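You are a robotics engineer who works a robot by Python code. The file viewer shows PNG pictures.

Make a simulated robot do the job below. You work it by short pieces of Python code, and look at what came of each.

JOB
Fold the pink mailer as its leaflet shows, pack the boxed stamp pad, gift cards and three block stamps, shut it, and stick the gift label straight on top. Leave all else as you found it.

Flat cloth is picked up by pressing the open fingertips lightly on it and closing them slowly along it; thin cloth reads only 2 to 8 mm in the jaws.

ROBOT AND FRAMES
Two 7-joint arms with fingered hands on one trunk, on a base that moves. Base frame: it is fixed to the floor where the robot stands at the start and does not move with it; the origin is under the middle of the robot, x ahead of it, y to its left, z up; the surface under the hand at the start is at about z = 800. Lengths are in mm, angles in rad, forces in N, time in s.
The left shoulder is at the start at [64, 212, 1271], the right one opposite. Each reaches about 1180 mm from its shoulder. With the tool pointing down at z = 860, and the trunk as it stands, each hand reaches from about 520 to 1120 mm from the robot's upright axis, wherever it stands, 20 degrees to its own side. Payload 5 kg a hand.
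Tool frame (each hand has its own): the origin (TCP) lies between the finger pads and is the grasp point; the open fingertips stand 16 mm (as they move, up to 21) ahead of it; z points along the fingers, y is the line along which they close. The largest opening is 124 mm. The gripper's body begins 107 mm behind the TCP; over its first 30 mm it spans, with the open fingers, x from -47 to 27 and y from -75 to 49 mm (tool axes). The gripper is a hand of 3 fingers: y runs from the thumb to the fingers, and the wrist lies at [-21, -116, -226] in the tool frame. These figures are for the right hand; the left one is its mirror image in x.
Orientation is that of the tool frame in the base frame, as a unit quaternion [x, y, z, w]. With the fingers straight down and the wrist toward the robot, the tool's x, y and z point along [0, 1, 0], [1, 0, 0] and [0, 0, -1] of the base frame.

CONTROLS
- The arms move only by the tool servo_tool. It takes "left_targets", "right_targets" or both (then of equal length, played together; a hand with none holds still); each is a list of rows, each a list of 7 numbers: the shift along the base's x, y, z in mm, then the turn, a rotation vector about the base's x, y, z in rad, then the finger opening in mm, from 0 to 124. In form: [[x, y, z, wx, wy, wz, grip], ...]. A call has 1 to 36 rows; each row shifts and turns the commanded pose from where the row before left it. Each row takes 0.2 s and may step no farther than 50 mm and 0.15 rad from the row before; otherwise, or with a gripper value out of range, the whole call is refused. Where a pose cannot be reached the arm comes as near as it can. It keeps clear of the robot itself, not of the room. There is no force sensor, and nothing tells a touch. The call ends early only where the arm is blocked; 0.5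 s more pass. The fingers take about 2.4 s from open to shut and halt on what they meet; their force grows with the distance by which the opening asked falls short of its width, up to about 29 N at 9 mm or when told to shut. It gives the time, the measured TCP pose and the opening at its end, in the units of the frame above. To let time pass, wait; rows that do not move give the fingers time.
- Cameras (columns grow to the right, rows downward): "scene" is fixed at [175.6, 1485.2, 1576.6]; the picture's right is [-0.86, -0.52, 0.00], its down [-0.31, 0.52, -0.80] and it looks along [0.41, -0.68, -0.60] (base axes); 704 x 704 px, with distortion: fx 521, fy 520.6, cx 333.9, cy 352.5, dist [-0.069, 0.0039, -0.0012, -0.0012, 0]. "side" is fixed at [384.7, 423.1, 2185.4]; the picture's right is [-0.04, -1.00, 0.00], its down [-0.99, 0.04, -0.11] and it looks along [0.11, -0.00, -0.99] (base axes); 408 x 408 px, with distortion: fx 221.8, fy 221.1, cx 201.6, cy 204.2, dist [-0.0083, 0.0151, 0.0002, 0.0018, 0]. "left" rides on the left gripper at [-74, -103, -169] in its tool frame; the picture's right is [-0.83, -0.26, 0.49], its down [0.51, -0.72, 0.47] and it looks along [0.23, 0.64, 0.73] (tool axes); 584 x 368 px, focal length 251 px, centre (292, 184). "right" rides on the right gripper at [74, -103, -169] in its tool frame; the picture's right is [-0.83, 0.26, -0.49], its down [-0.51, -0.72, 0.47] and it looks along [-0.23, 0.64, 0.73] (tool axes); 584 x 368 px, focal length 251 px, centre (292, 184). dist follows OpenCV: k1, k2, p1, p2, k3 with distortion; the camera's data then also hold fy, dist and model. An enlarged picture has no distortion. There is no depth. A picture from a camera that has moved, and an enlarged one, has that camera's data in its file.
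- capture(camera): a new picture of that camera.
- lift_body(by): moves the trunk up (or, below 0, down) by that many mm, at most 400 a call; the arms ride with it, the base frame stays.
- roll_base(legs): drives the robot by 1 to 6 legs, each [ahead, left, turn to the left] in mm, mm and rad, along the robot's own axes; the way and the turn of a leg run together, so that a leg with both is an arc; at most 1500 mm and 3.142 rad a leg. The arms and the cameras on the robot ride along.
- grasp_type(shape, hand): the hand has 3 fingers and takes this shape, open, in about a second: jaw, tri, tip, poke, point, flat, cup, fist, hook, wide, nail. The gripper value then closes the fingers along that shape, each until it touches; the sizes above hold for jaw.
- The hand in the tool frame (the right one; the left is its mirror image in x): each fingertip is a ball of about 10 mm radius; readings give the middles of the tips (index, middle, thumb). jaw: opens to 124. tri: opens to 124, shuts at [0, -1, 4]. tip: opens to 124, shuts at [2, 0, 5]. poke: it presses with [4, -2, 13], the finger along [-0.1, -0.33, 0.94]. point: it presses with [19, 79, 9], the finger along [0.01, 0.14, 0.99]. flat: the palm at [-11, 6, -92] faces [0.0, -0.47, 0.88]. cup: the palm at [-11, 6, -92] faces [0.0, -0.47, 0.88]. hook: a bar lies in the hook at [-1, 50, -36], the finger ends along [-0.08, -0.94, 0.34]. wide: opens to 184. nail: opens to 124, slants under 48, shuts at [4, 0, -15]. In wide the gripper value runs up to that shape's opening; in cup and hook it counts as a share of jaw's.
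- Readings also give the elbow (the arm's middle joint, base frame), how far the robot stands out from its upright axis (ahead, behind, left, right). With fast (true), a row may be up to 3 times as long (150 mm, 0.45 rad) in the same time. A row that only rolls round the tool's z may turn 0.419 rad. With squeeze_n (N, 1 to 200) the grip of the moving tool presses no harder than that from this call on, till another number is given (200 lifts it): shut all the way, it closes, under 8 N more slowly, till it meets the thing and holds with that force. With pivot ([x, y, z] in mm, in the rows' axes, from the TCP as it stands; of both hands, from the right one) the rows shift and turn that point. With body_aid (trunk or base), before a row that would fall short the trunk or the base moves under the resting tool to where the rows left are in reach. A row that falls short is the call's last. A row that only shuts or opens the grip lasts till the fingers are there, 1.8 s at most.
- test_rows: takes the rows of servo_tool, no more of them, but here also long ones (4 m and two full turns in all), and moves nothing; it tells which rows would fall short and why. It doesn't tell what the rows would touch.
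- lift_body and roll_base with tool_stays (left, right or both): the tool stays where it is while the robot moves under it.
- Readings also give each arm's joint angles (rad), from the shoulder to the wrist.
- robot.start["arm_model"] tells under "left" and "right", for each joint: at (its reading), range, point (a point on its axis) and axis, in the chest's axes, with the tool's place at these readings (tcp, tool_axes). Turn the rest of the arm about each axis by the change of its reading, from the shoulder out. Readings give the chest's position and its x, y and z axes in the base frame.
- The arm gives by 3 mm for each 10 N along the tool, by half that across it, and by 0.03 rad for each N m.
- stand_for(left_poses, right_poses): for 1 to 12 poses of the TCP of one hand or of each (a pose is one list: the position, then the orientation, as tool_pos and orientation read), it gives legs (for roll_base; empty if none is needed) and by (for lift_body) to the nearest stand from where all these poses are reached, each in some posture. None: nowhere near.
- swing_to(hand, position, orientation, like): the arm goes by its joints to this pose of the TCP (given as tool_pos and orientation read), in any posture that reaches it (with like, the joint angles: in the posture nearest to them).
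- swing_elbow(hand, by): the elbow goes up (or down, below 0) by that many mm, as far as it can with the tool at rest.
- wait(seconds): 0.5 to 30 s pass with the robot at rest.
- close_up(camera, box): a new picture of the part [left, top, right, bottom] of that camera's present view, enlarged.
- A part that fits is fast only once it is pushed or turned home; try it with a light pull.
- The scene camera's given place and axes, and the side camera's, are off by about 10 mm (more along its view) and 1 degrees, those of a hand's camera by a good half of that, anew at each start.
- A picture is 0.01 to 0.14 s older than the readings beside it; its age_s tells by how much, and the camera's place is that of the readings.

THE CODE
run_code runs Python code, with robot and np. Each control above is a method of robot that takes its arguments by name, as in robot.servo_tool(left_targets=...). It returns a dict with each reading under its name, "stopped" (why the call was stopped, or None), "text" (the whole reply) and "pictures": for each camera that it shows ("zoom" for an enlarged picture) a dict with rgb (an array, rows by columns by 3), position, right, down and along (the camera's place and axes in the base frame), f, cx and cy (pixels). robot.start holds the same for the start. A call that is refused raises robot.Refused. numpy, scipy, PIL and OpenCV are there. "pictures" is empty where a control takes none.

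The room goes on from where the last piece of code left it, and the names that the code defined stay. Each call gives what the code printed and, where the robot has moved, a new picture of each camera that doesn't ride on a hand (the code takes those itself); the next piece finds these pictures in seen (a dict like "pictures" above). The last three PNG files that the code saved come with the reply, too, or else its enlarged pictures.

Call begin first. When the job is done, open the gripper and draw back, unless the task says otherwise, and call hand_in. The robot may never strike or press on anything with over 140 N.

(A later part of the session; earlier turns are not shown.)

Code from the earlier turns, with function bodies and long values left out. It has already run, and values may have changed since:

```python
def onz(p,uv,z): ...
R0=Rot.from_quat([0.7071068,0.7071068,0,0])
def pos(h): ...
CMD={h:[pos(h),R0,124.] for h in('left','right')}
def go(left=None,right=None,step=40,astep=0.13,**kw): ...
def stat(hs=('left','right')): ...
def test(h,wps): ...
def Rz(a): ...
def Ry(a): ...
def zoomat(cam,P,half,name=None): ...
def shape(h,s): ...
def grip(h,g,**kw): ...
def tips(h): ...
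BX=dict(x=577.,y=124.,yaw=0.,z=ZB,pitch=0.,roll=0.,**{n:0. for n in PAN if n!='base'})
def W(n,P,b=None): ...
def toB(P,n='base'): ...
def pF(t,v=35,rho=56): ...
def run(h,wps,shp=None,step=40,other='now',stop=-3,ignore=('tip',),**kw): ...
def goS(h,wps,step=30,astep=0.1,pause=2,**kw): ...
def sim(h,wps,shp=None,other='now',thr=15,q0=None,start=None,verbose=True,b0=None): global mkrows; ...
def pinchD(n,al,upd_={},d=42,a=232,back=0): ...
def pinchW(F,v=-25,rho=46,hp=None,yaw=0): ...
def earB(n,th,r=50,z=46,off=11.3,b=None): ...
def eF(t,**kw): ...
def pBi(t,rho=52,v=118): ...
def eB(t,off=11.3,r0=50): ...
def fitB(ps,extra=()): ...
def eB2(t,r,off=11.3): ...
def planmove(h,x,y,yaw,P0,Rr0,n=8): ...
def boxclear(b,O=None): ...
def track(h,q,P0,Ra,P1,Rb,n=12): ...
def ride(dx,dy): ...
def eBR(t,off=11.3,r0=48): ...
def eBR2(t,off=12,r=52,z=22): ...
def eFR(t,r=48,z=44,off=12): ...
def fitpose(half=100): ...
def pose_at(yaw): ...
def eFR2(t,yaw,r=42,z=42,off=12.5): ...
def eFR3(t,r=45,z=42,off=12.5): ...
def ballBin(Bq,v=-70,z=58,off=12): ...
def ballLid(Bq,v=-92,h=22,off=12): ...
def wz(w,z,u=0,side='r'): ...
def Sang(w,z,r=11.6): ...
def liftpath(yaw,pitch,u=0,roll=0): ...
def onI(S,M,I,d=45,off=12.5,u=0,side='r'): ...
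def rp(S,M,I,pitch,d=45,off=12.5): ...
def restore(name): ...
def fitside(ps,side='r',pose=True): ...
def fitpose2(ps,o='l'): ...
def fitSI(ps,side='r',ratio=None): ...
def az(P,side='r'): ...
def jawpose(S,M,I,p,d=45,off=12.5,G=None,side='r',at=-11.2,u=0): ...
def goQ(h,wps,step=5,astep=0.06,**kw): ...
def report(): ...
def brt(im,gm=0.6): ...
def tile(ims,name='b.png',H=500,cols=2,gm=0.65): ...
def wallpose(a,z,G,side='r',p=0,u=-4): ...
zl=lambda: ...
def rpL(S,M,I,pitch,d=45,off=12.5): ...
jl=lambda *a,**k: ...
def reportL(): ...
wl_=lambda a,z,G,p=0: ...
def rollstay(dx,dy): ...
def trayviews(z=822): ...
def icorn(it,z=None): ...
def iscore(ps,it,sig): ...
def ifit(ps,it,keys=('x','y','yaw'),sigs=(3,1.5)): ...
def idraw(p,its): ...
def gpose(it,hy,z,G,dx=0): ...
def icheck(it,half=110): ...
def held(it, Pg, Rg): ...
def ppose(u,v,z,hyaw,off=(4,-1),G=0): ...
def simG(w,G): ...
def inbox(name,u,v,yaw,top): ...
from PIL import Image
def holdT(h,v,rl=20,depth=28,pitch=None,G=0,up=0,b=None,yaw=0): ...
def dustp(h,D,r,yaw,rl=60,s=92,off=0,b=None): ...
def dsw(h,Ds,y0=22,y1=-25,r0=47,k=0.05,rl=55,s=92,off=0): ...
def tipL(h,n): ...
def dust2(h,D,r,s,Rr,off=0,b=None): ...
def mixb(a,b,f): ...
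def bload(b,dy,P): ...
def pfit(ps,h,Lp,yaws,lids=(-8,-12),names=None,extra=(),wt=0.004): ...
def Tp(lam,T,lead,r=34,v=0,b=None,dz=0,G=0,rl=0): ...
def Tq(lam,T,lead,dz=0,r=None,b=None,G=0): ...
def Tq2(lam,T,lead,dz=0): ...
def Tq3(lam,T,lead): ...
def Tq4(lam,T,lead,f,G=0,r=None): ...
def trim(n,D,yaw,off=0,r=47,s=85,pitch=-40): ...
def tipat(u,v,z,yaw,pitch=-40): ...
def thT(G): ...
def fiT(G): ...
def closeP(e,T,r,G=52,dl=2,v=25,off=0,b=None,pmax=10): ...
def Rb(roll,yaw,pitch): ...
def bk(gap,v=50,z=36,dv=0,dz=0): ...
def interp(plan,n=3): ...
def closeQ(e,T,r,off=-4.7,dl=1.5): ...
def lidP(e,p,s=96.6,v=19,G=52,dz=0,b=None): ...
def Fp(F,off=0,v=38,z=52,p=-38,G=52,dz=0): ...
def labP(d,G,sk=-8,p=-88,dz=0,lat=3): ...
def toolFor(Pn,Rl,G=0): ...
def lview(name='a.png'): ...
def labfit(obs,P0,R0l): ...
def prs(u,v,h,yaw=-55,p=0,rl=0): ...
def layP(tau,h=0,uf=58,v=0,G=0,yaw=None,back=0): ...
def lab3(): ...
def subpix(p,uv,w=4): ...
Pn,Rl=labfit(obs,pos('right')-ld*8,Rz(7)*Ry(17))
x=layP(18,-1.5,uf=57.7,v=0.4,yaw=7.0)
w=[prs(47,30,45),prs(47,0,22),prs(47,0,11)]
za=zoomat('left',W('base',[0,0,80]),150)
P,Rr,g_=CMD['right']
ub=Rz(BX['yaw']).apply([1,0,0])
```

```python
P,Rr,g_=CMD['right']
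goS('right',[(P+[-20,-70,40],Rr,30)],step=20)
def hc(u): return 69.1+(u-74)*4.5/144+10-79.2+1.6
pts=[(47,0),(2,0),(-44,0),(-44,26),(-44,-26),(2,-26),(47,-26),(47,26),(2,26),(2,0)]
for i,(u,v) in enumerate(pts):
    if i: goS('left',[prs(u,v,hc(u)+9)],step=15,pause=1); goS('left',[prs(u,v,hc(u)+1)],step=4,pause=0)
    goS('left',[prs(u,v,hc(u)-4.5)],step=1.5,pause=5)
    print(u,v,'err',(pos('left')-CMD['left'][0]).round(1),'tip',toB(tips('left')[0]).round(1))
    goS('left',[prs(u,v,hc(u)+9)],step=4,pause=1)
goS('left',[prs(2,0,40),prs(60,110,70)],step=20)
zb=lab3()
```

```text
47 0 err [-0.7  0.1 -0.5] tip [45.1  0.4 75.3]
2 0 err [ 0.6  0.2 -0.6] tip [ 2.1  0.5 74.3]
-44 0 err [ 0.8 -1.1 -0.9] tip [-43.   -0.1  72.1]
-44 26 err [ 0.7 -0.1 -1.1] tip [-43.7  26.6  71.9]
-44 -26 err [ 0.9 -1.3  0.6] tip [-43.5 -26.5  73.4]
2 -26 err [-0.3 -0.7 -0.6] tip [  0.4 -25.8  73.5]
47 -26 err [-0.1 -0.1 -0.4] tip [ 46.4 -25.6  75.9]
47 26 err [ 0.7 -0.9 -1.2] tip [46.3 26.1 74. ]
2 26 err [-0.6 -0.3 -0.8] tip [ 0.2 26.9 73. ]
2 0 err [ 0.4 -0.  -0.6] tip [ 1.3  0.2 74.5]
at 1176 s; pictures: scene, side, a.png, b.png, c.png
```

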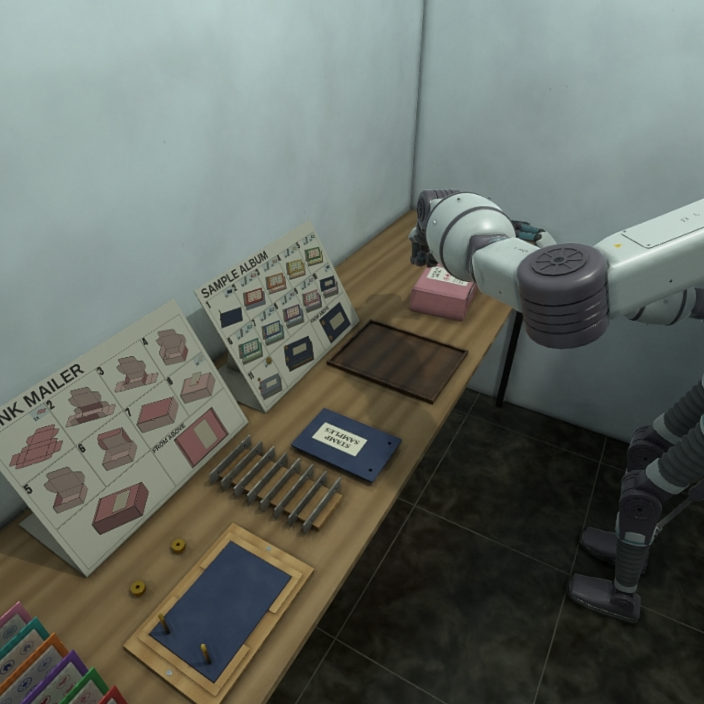

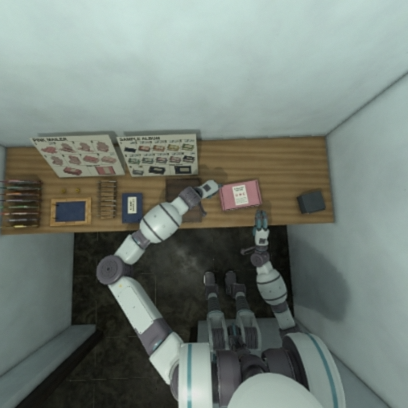

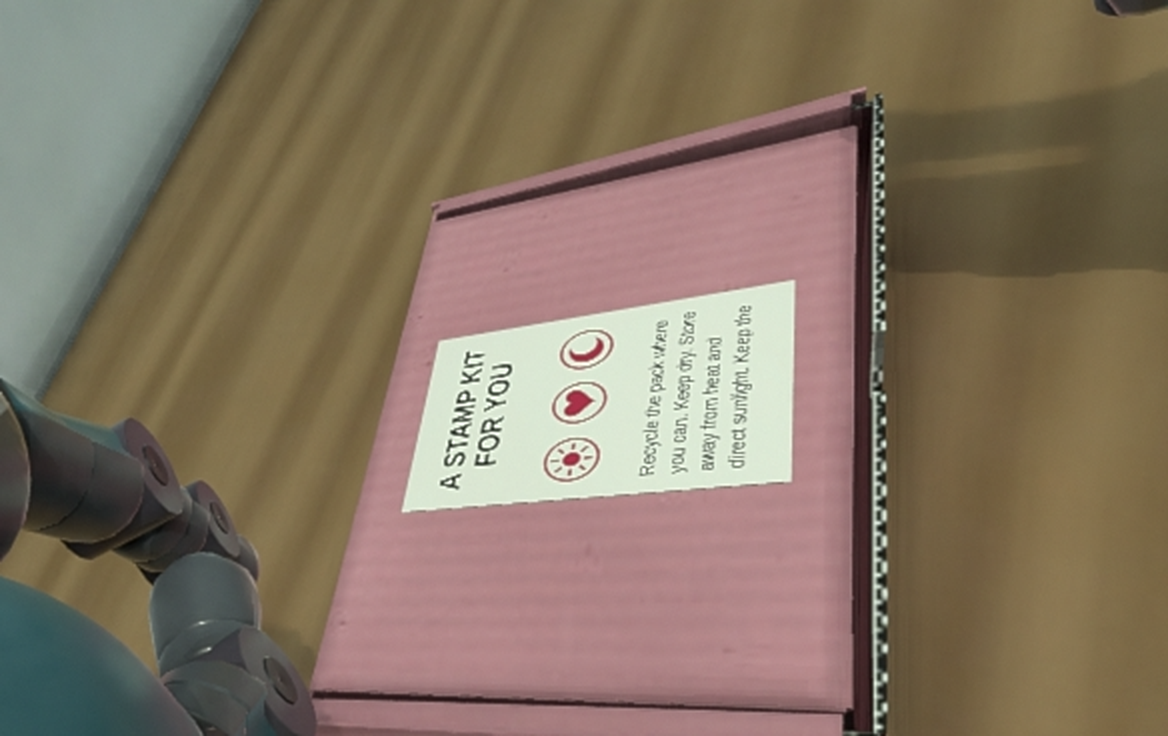

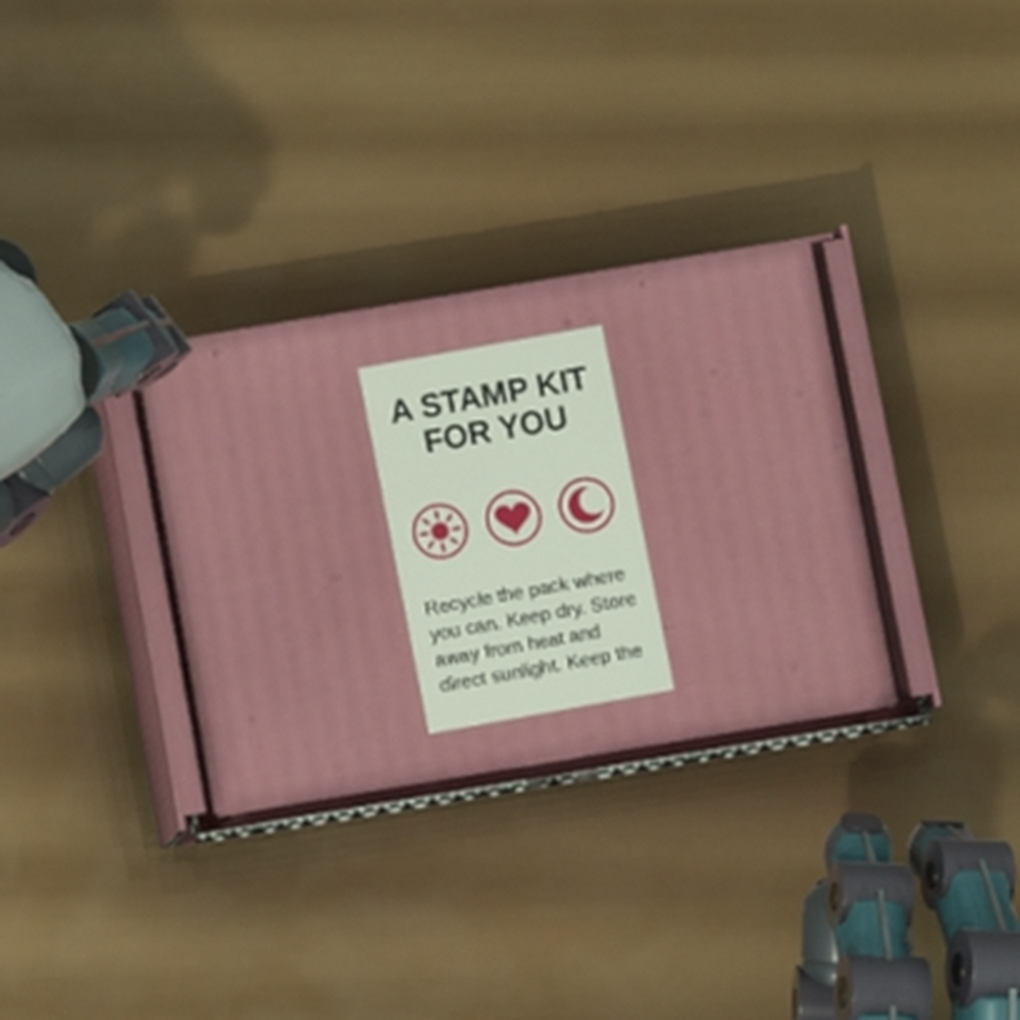

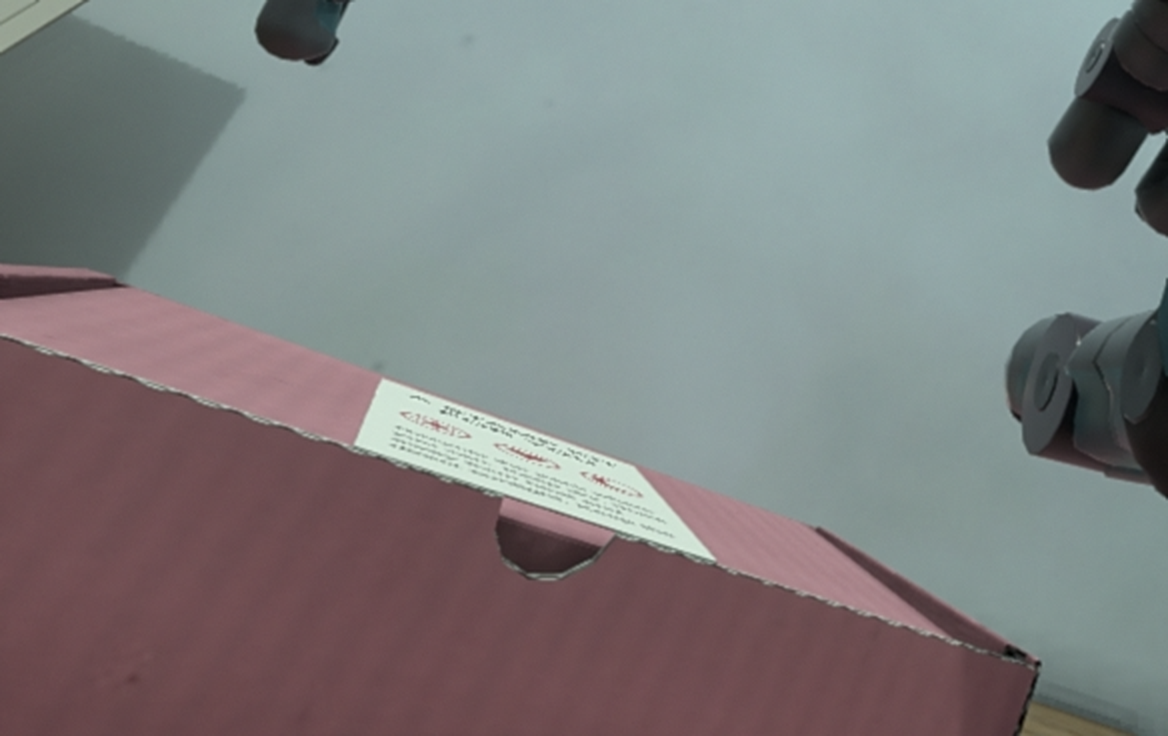

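```python
shape('left','jaw')
Rj=CMD['left'][1]
def jp(u,v,h): return (W('base',[u,v,69.1+(u-74)*4.5/144+15+1.6+h]),Rj,0)
w=[jp(2,90,70),jp(2,0,25),jp(2,0,3)]
sim('left',w,shp='jaw',thr=25)
goS('left',w,step=20); grip('left',0,squeeze_n=200)
print('free err',(pos('left')-CMD['left'][0]).round(1))
for h in (-1,-3,-5,-6.5):
    goS('left',[jp(2,0,h)],step=1,pause=2); print(h,'err',(pos('left')-CMD['left'][0]).round(1),toB(tips('left'))[:,2].round(1))
robot.wait(seconds=2)
za=zoomat('left',W('base',[0,0,80]),200)
goS('left',[jp(2,0,12)],step=3)
Image.fromarray(za['rgb']).resize((1168,736),Image.LANCZOS).save('a.png')
```

```text
0 elb [ 266  749 1204] q [ 1.3  0.6 -1.4  1.7  1.1 -0.9  0.3]  
1 elb [ 295  671 1174] q [ 1.3  0.5 -1.4  1.6  1.  -0.9  0.3]  
2 elb [ 292  668 1164] q [ 1.2  0.4 -1.4  1.5  0.9 -0.9  0.3]  midtip/lid:4 idxtip/lid:4 thtip/lid:6 mid/lid:15 idx/lid:22
free err [-1.1  0.3 -1.9]
-1 err [-0.9 -0.5 -1.5] [77.1 78.3 79.1]
-3 err [-0.7 -0.7  0.4] [76.9 78.1 78.9]
-5 err [-0.7 -0.8  2.4] [76.9 78.1 78.9]
-6.5 err [-0.6 -0.9  3.8] [76.8 78.  78.8]
at 1190 s; pictures: scene, side, a.png
```

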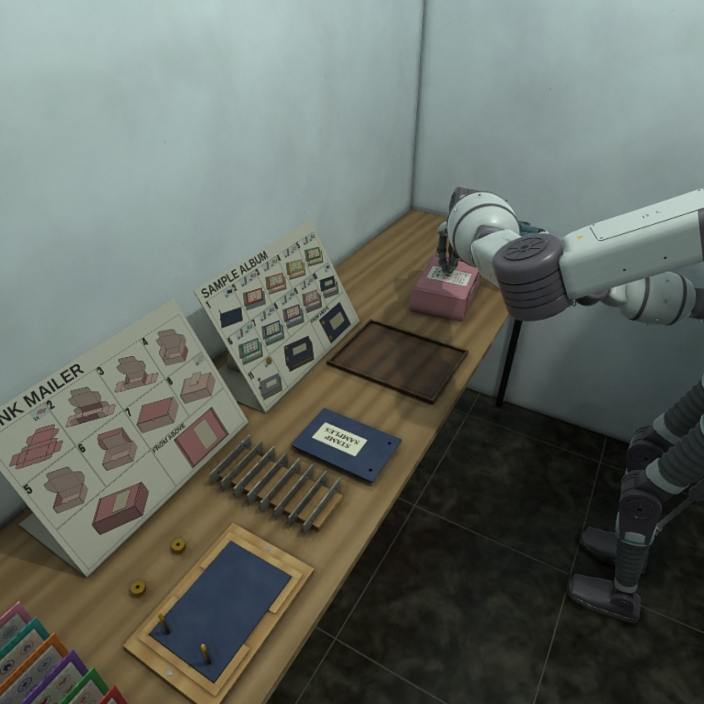

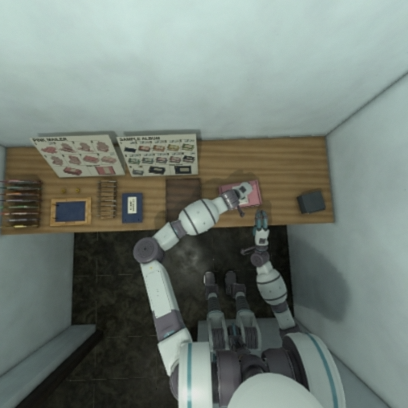

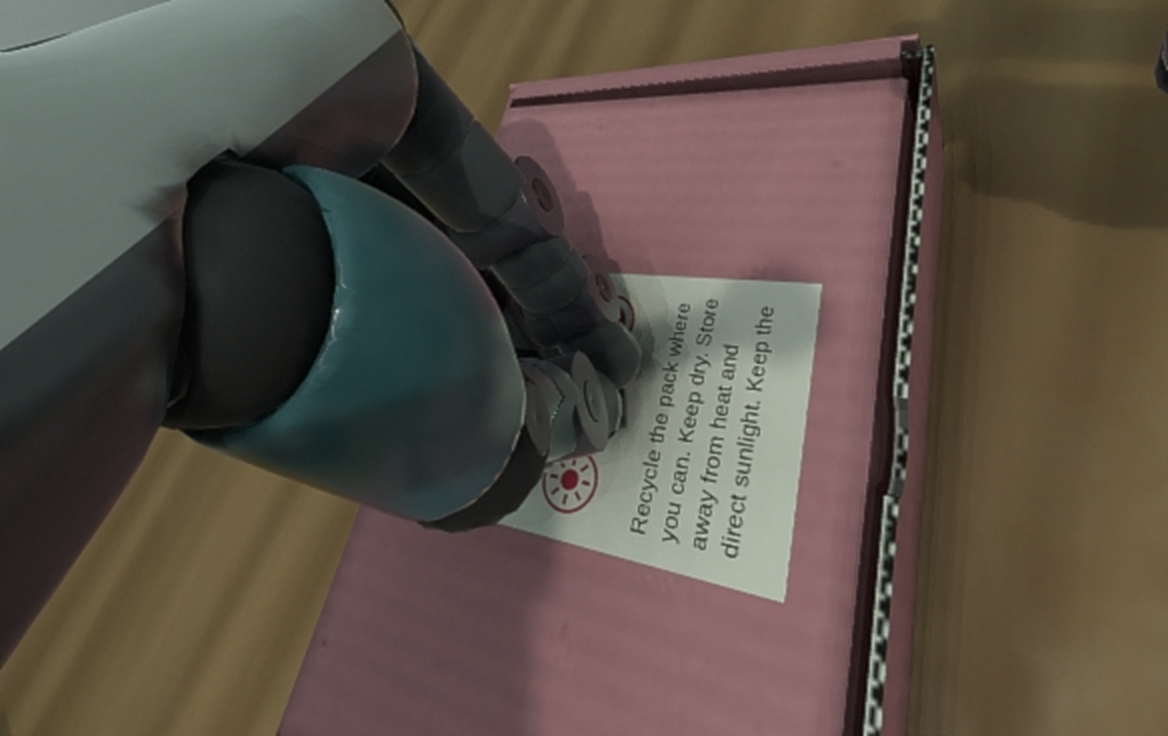

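```python
for u in (36,-34):
    goS('left',[jp(u,0,10)],step=12,pause=1); goS('left',[jp(u,0,0),jp(u,0,-4.2)],step=2,pause=3)
    print(u,'err',(pos('left')-CMD['left'][0]).round(1))
    goS('left',[jp(u,0,10)],step=4,pause=1)
# light rub along the label, 5 mm toward the back
goS('left',[jp(0,0,8)],step=12,pause=1); goS('left',[jp(0,0,-2)],step=2)
goS('left',[jp(5,0,-2)],step=1); print('rub err',(pos('left')-CMD['left'][0]).round(1))
goS('left',[jp(5,0,15)],step=4)
goS('left',[jp(0,170,90)],step=25)
zb=lab3()
```

```text
36 err [-0.6 -0.7  2.5]
-34 err [-0.3 -1.8  3. ]
rub err [-2.1 -0.5 -0.1]
at 1211 s; pictures: scene, side, a.png, b.png, c.png
```

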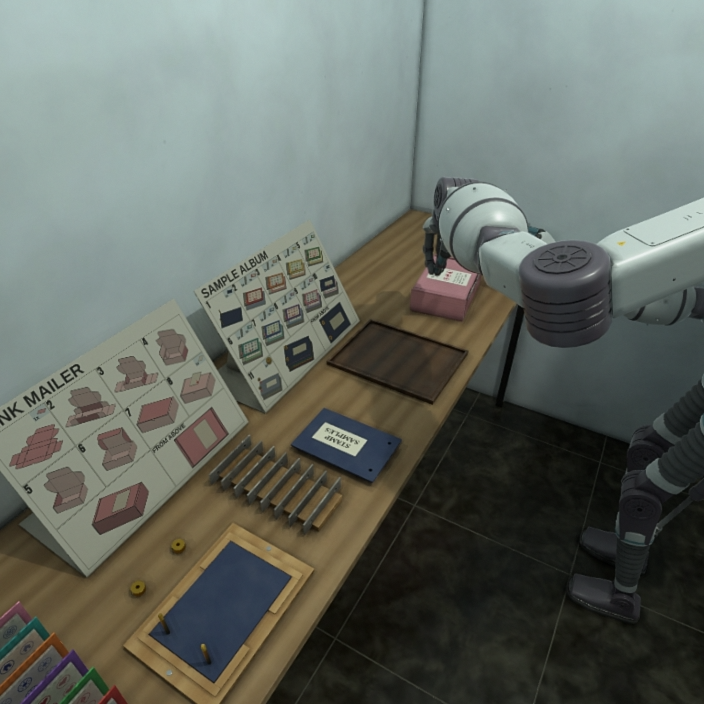

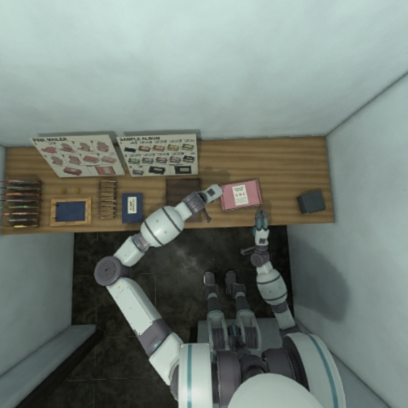

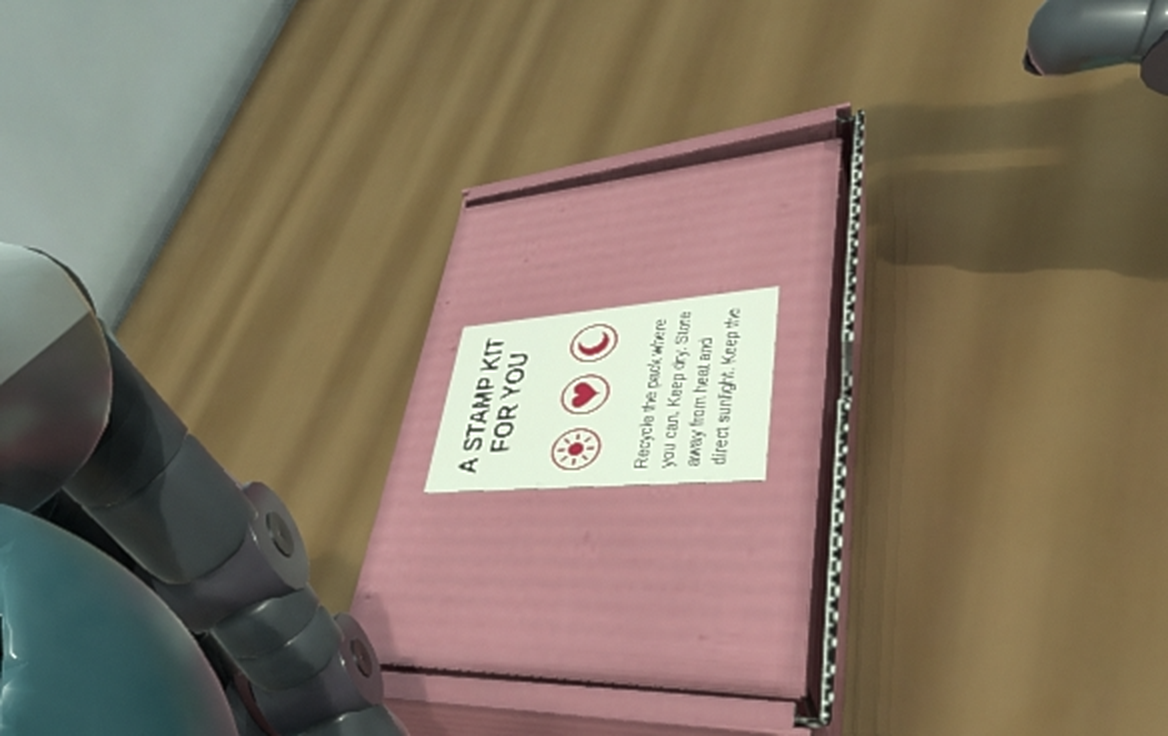

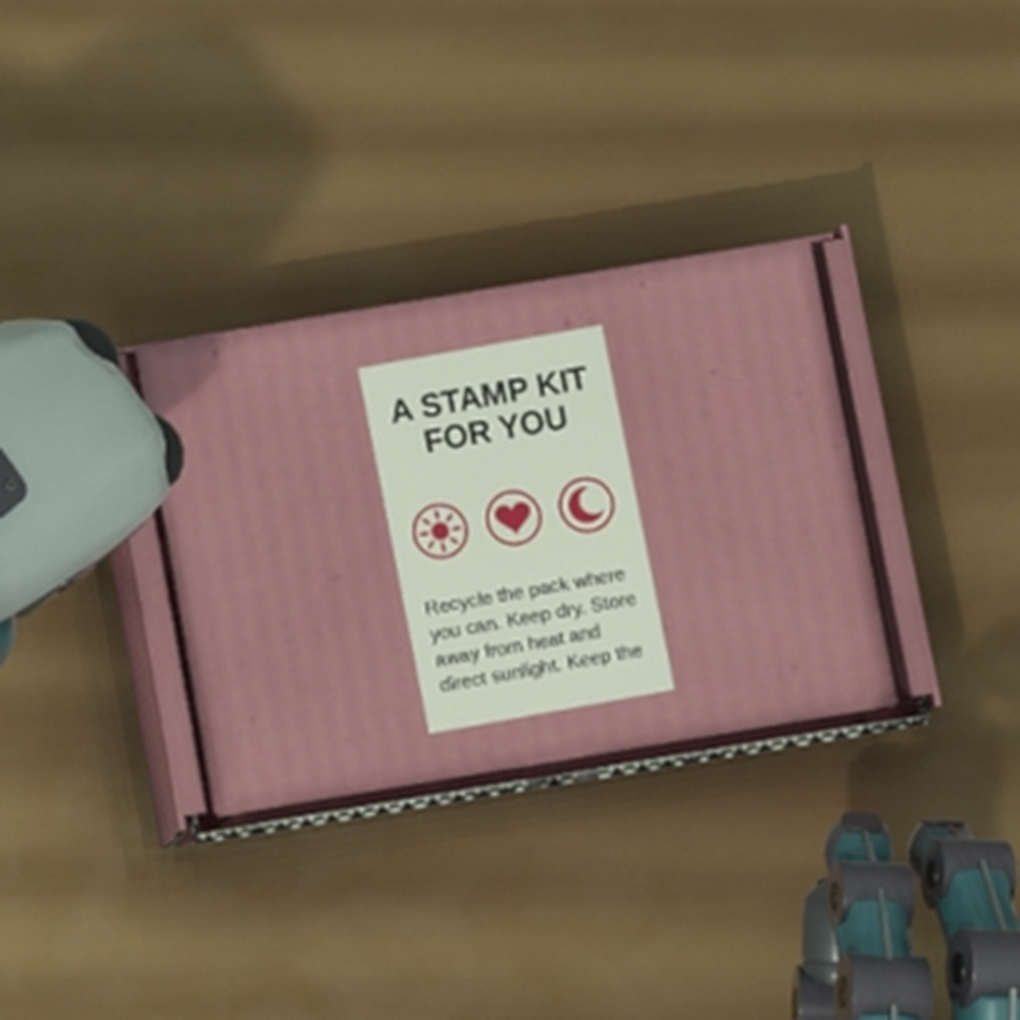

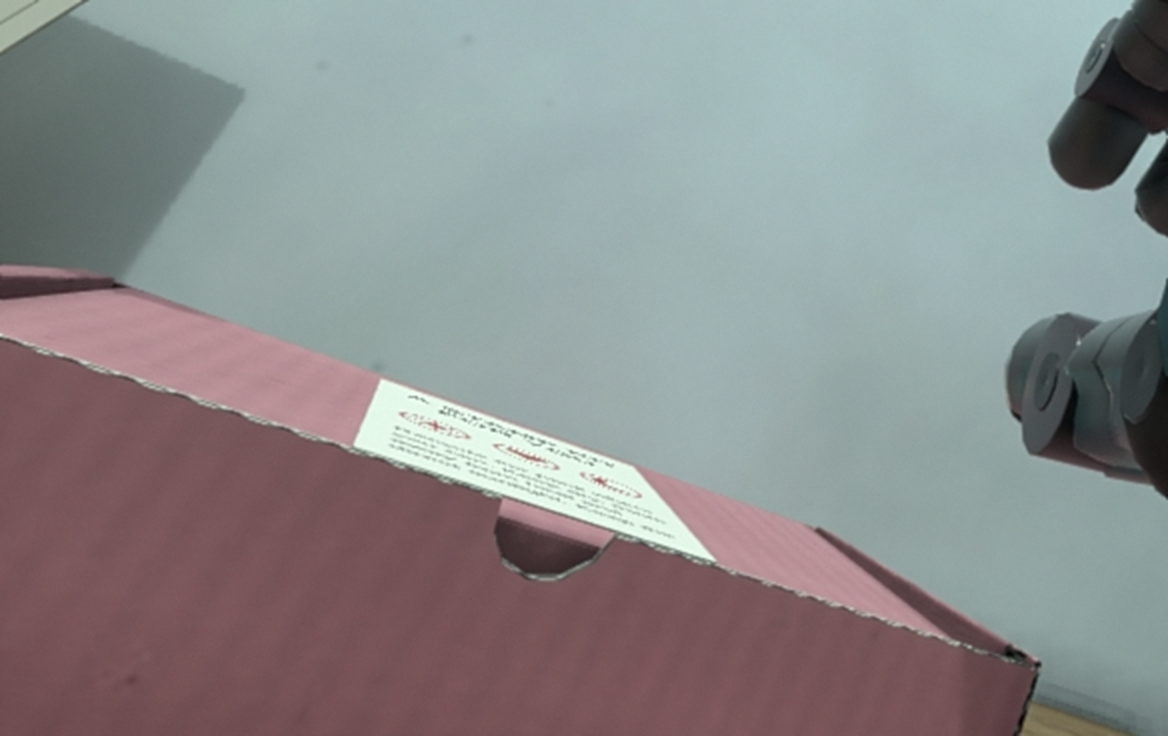

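```python
C={}
for n,uv in(('fl',(359,368)),('fr',(602,325)),('nl',(429,733)),('nr',(675,689))):
    C[n]=toB(onz(zb[1],np.array(uv)*.4,802.4+(68.6 if n[0]=='f' else 65.1)))[0]
print({k:v.round(1) for k,v in C.items()})
d=(C['fl']+C['fr']-C['nl']-C['nr'])/2; print('skew',np.degrees(np.arctan2(d[1],d[0])).round(2),'centre',(sum(C.values())/4).round(1))
wl=[(np.array([480,470,1010.]),Rz(-20)*Ry(-10)*R0,124),(np.array([380,520,1020.]),Rz(0)*Ry(-15)*R0,124)]
P,Rr,_=CMD['right']
wr=[(P+[-60,-50,70],Rr,124)]
sim('left',wl,shp='jaw'); sim('right',wr,shp='jaw'); print(test('left',wl),test('right',wr))
```

```text
{'fl': array([57.4, 39.1, 68.6]), 'fr': array([ 58.7, -36.6,  68.6]), 'nl': array([-56.2,  37.4,  65.1]), 'nr': array([-54.9, -38.6,  65.1])}
skew 0.94 centre [ 1.2  0.3 66.9]
0 elb [  95  909 1238] q [ 1.1  1.1 -1.2  2.2  0.6 -1.   0.9]  
1 elb [  23  940 1254] q [ 0.9  1.3 -1.2  2.5  0.2 -1.2  1.4]  
0 elb [-272  -49  938] q [-0.3  0.3 -0.1  2.2  1.   0.4 -0.8]  
every row is in reach
left fingertips at the last pose, as now bent (base frame): [[385.0, 510.0, 1014.0], [382.0, 534.0, 1014.0], [375.0, 521.0, 1013.0]] every row is in reach
right fingertips at the last pose, as now bent (base frame): [[418.0, 73.0, 1043.0], [416.0, 50.0, 1042.0], [404.0, 69.0, 994.0]]
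at 1211 s; pictures: scene, side
```

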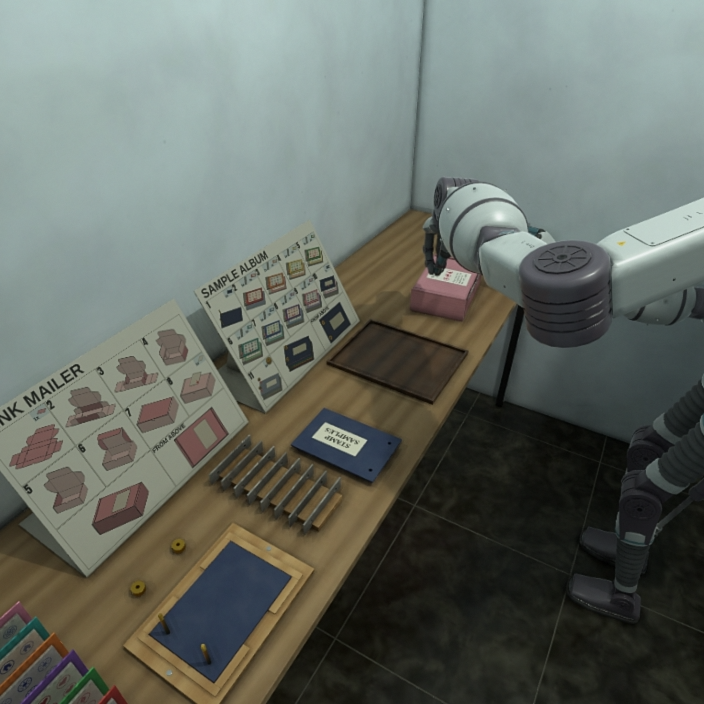

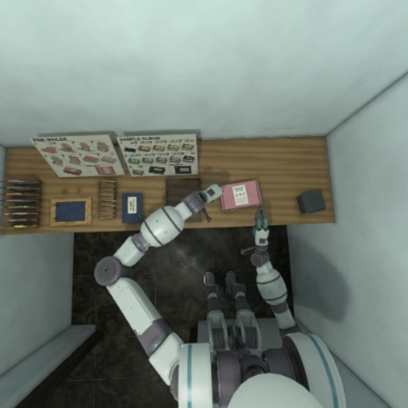

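```python
wl=[(np.array([520,440,1010.]),Rz(-30)*Ry(-10)*R0,0),(np.array([440,520,1020.]),Rz(-10)*Ry(-12)*R0,124)]
wr=[(P+[-30,-50,60],Rr,30),(P+[-35,-80,70],Rr,124)]
sim('left',wl,shp='jaw'); sim('right',wr,shp='jaw')
go(left=wl,right=wr,step=25,astep=0.08)
robot.wait(seconds=4); stat()
s0=robot.start['pictures']; s1={c:robot.capture(camera=c)['pictures'][c] for c in('scene','side')}
tile([s0['scene']['rgb'],s1['scene']['rgb']],'a.png',H=704)
tile([s0['side']['rgb'][120:250,:350],s1['side']['rgb'][120:250,:350]],'b.png',H=500,cols=1)
Image.fromarray(zoomat('scene',W('base',[0,0,40]),55)['rgb']).save('c.png')
```

```text
0 elb [ 131  888 1233] q [ 1.2  1.  -1.2  2.1  0.8 -0.8  0.7]  
1 elb [  42  936 1259] q [ 1.   1.2 -1.2  2.3  0.4 -1.   1.1]  
0 elb [-243  -46  927] q [-0.2  0.3 -0.1  2.1  1.   0.4 -0.8]  
1 elb [-250  -66  935] q [-0.2  0.3 -0.1  2.1  1.   0.4 -0.8]  
left t 1213.3 pos [ 441.3  519.9 1016.1] err [ 1.3 -0.1 -3.9] aerr [-0.006  0.001 -0.001] gap 118.4 q [1.0, 1.251, -1.182, 2.342, 0.44, -1.014, 1.14]
right t 1213.3 pos [ 432.    37.3 1021.2] err [ 2.8 -0.4  3.3] aerr [-0.004 -0.001 -0.002] gap 117.2 q [-0.234, 0.288, -0.087, 2.15, 1.021, 0.38, -0.813]
at 1219 s; pictures: scene, side, a.png, b.png, c.png
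```

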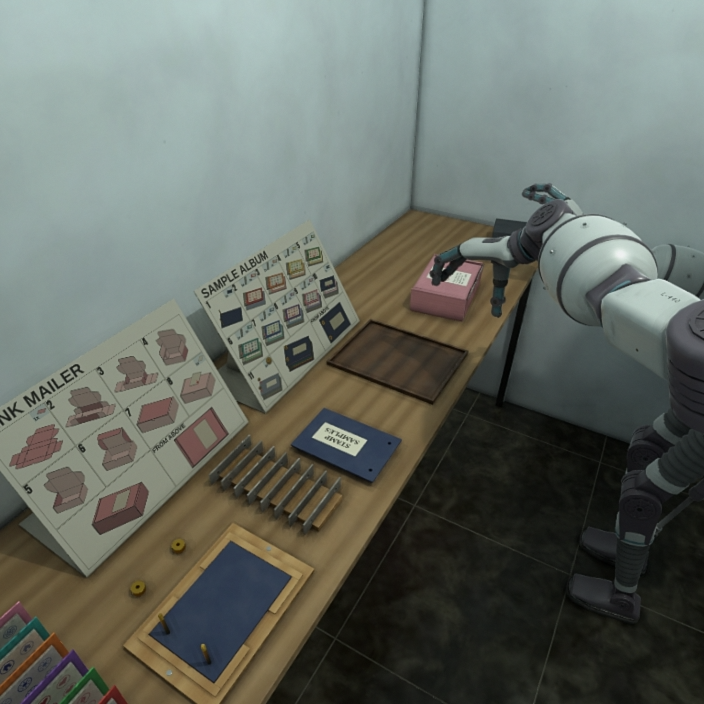

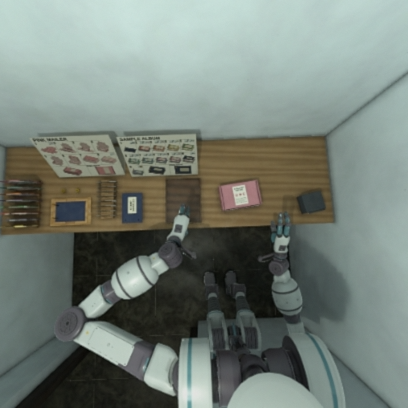

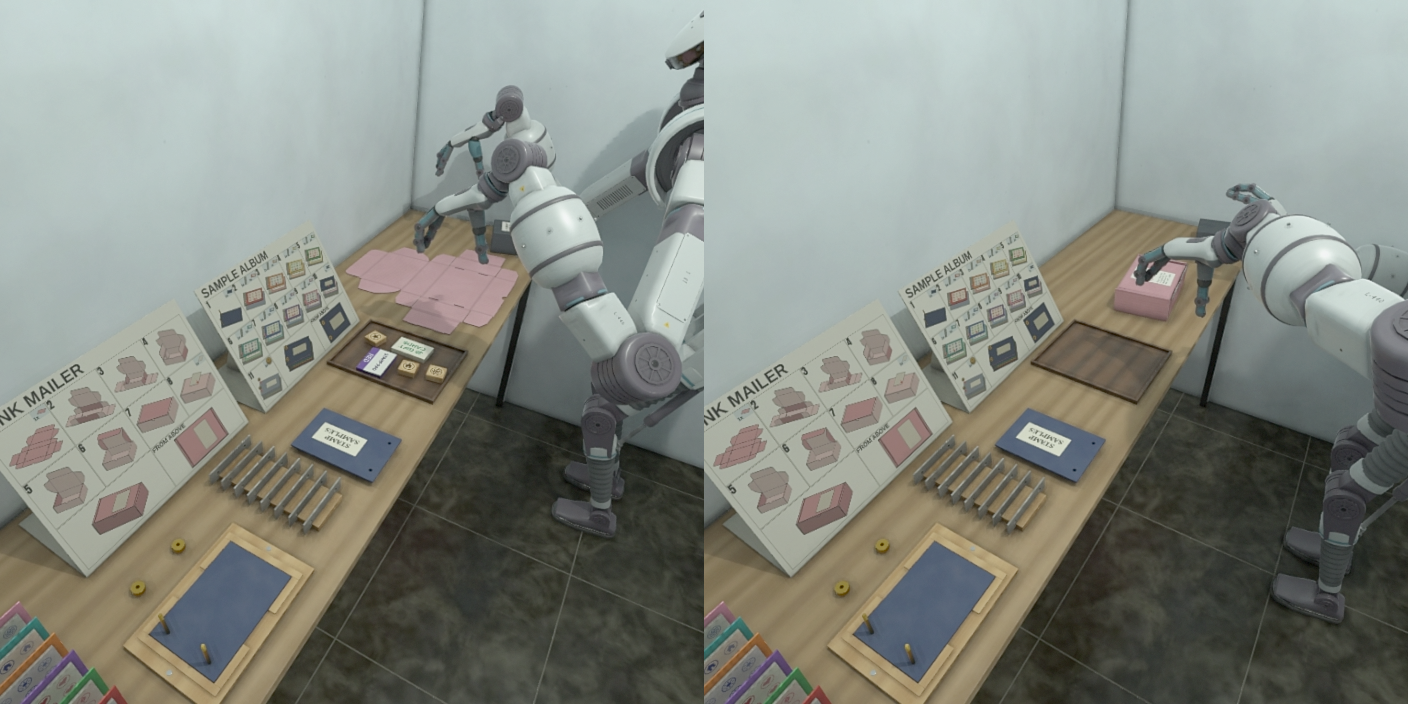

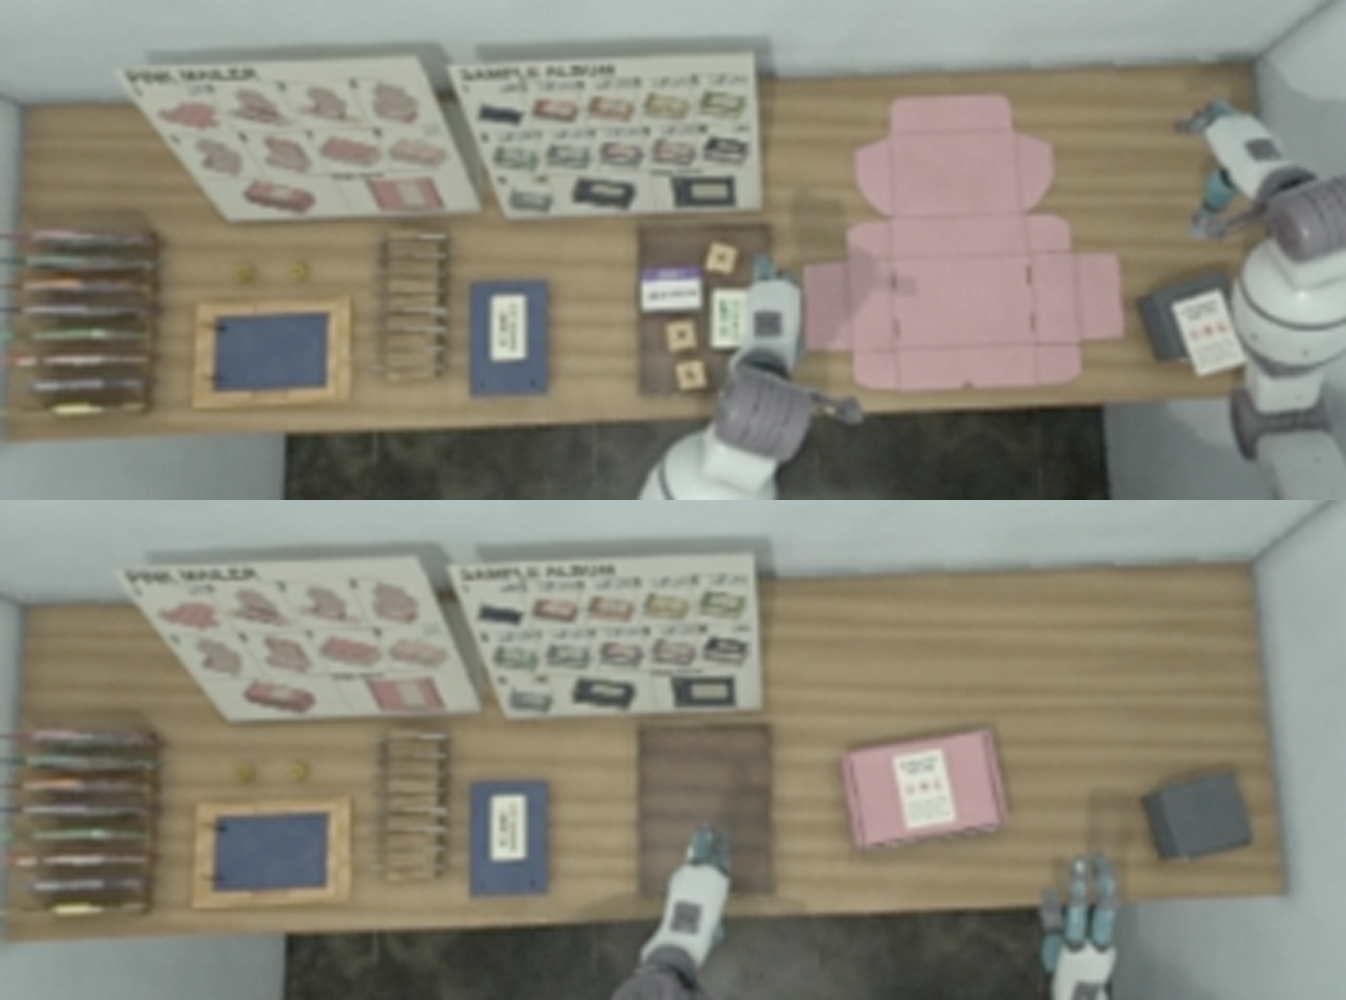

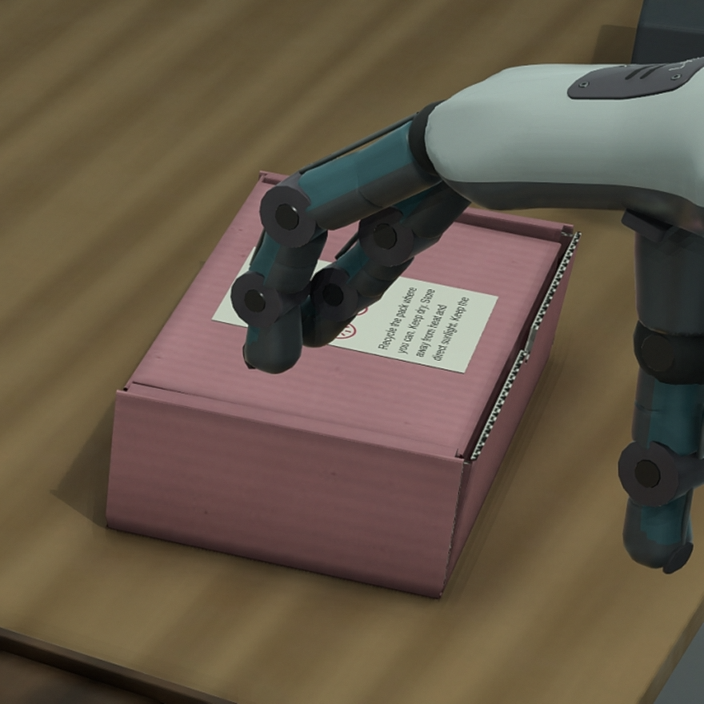

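Request:
hand_in()

```text
Handed in.
```

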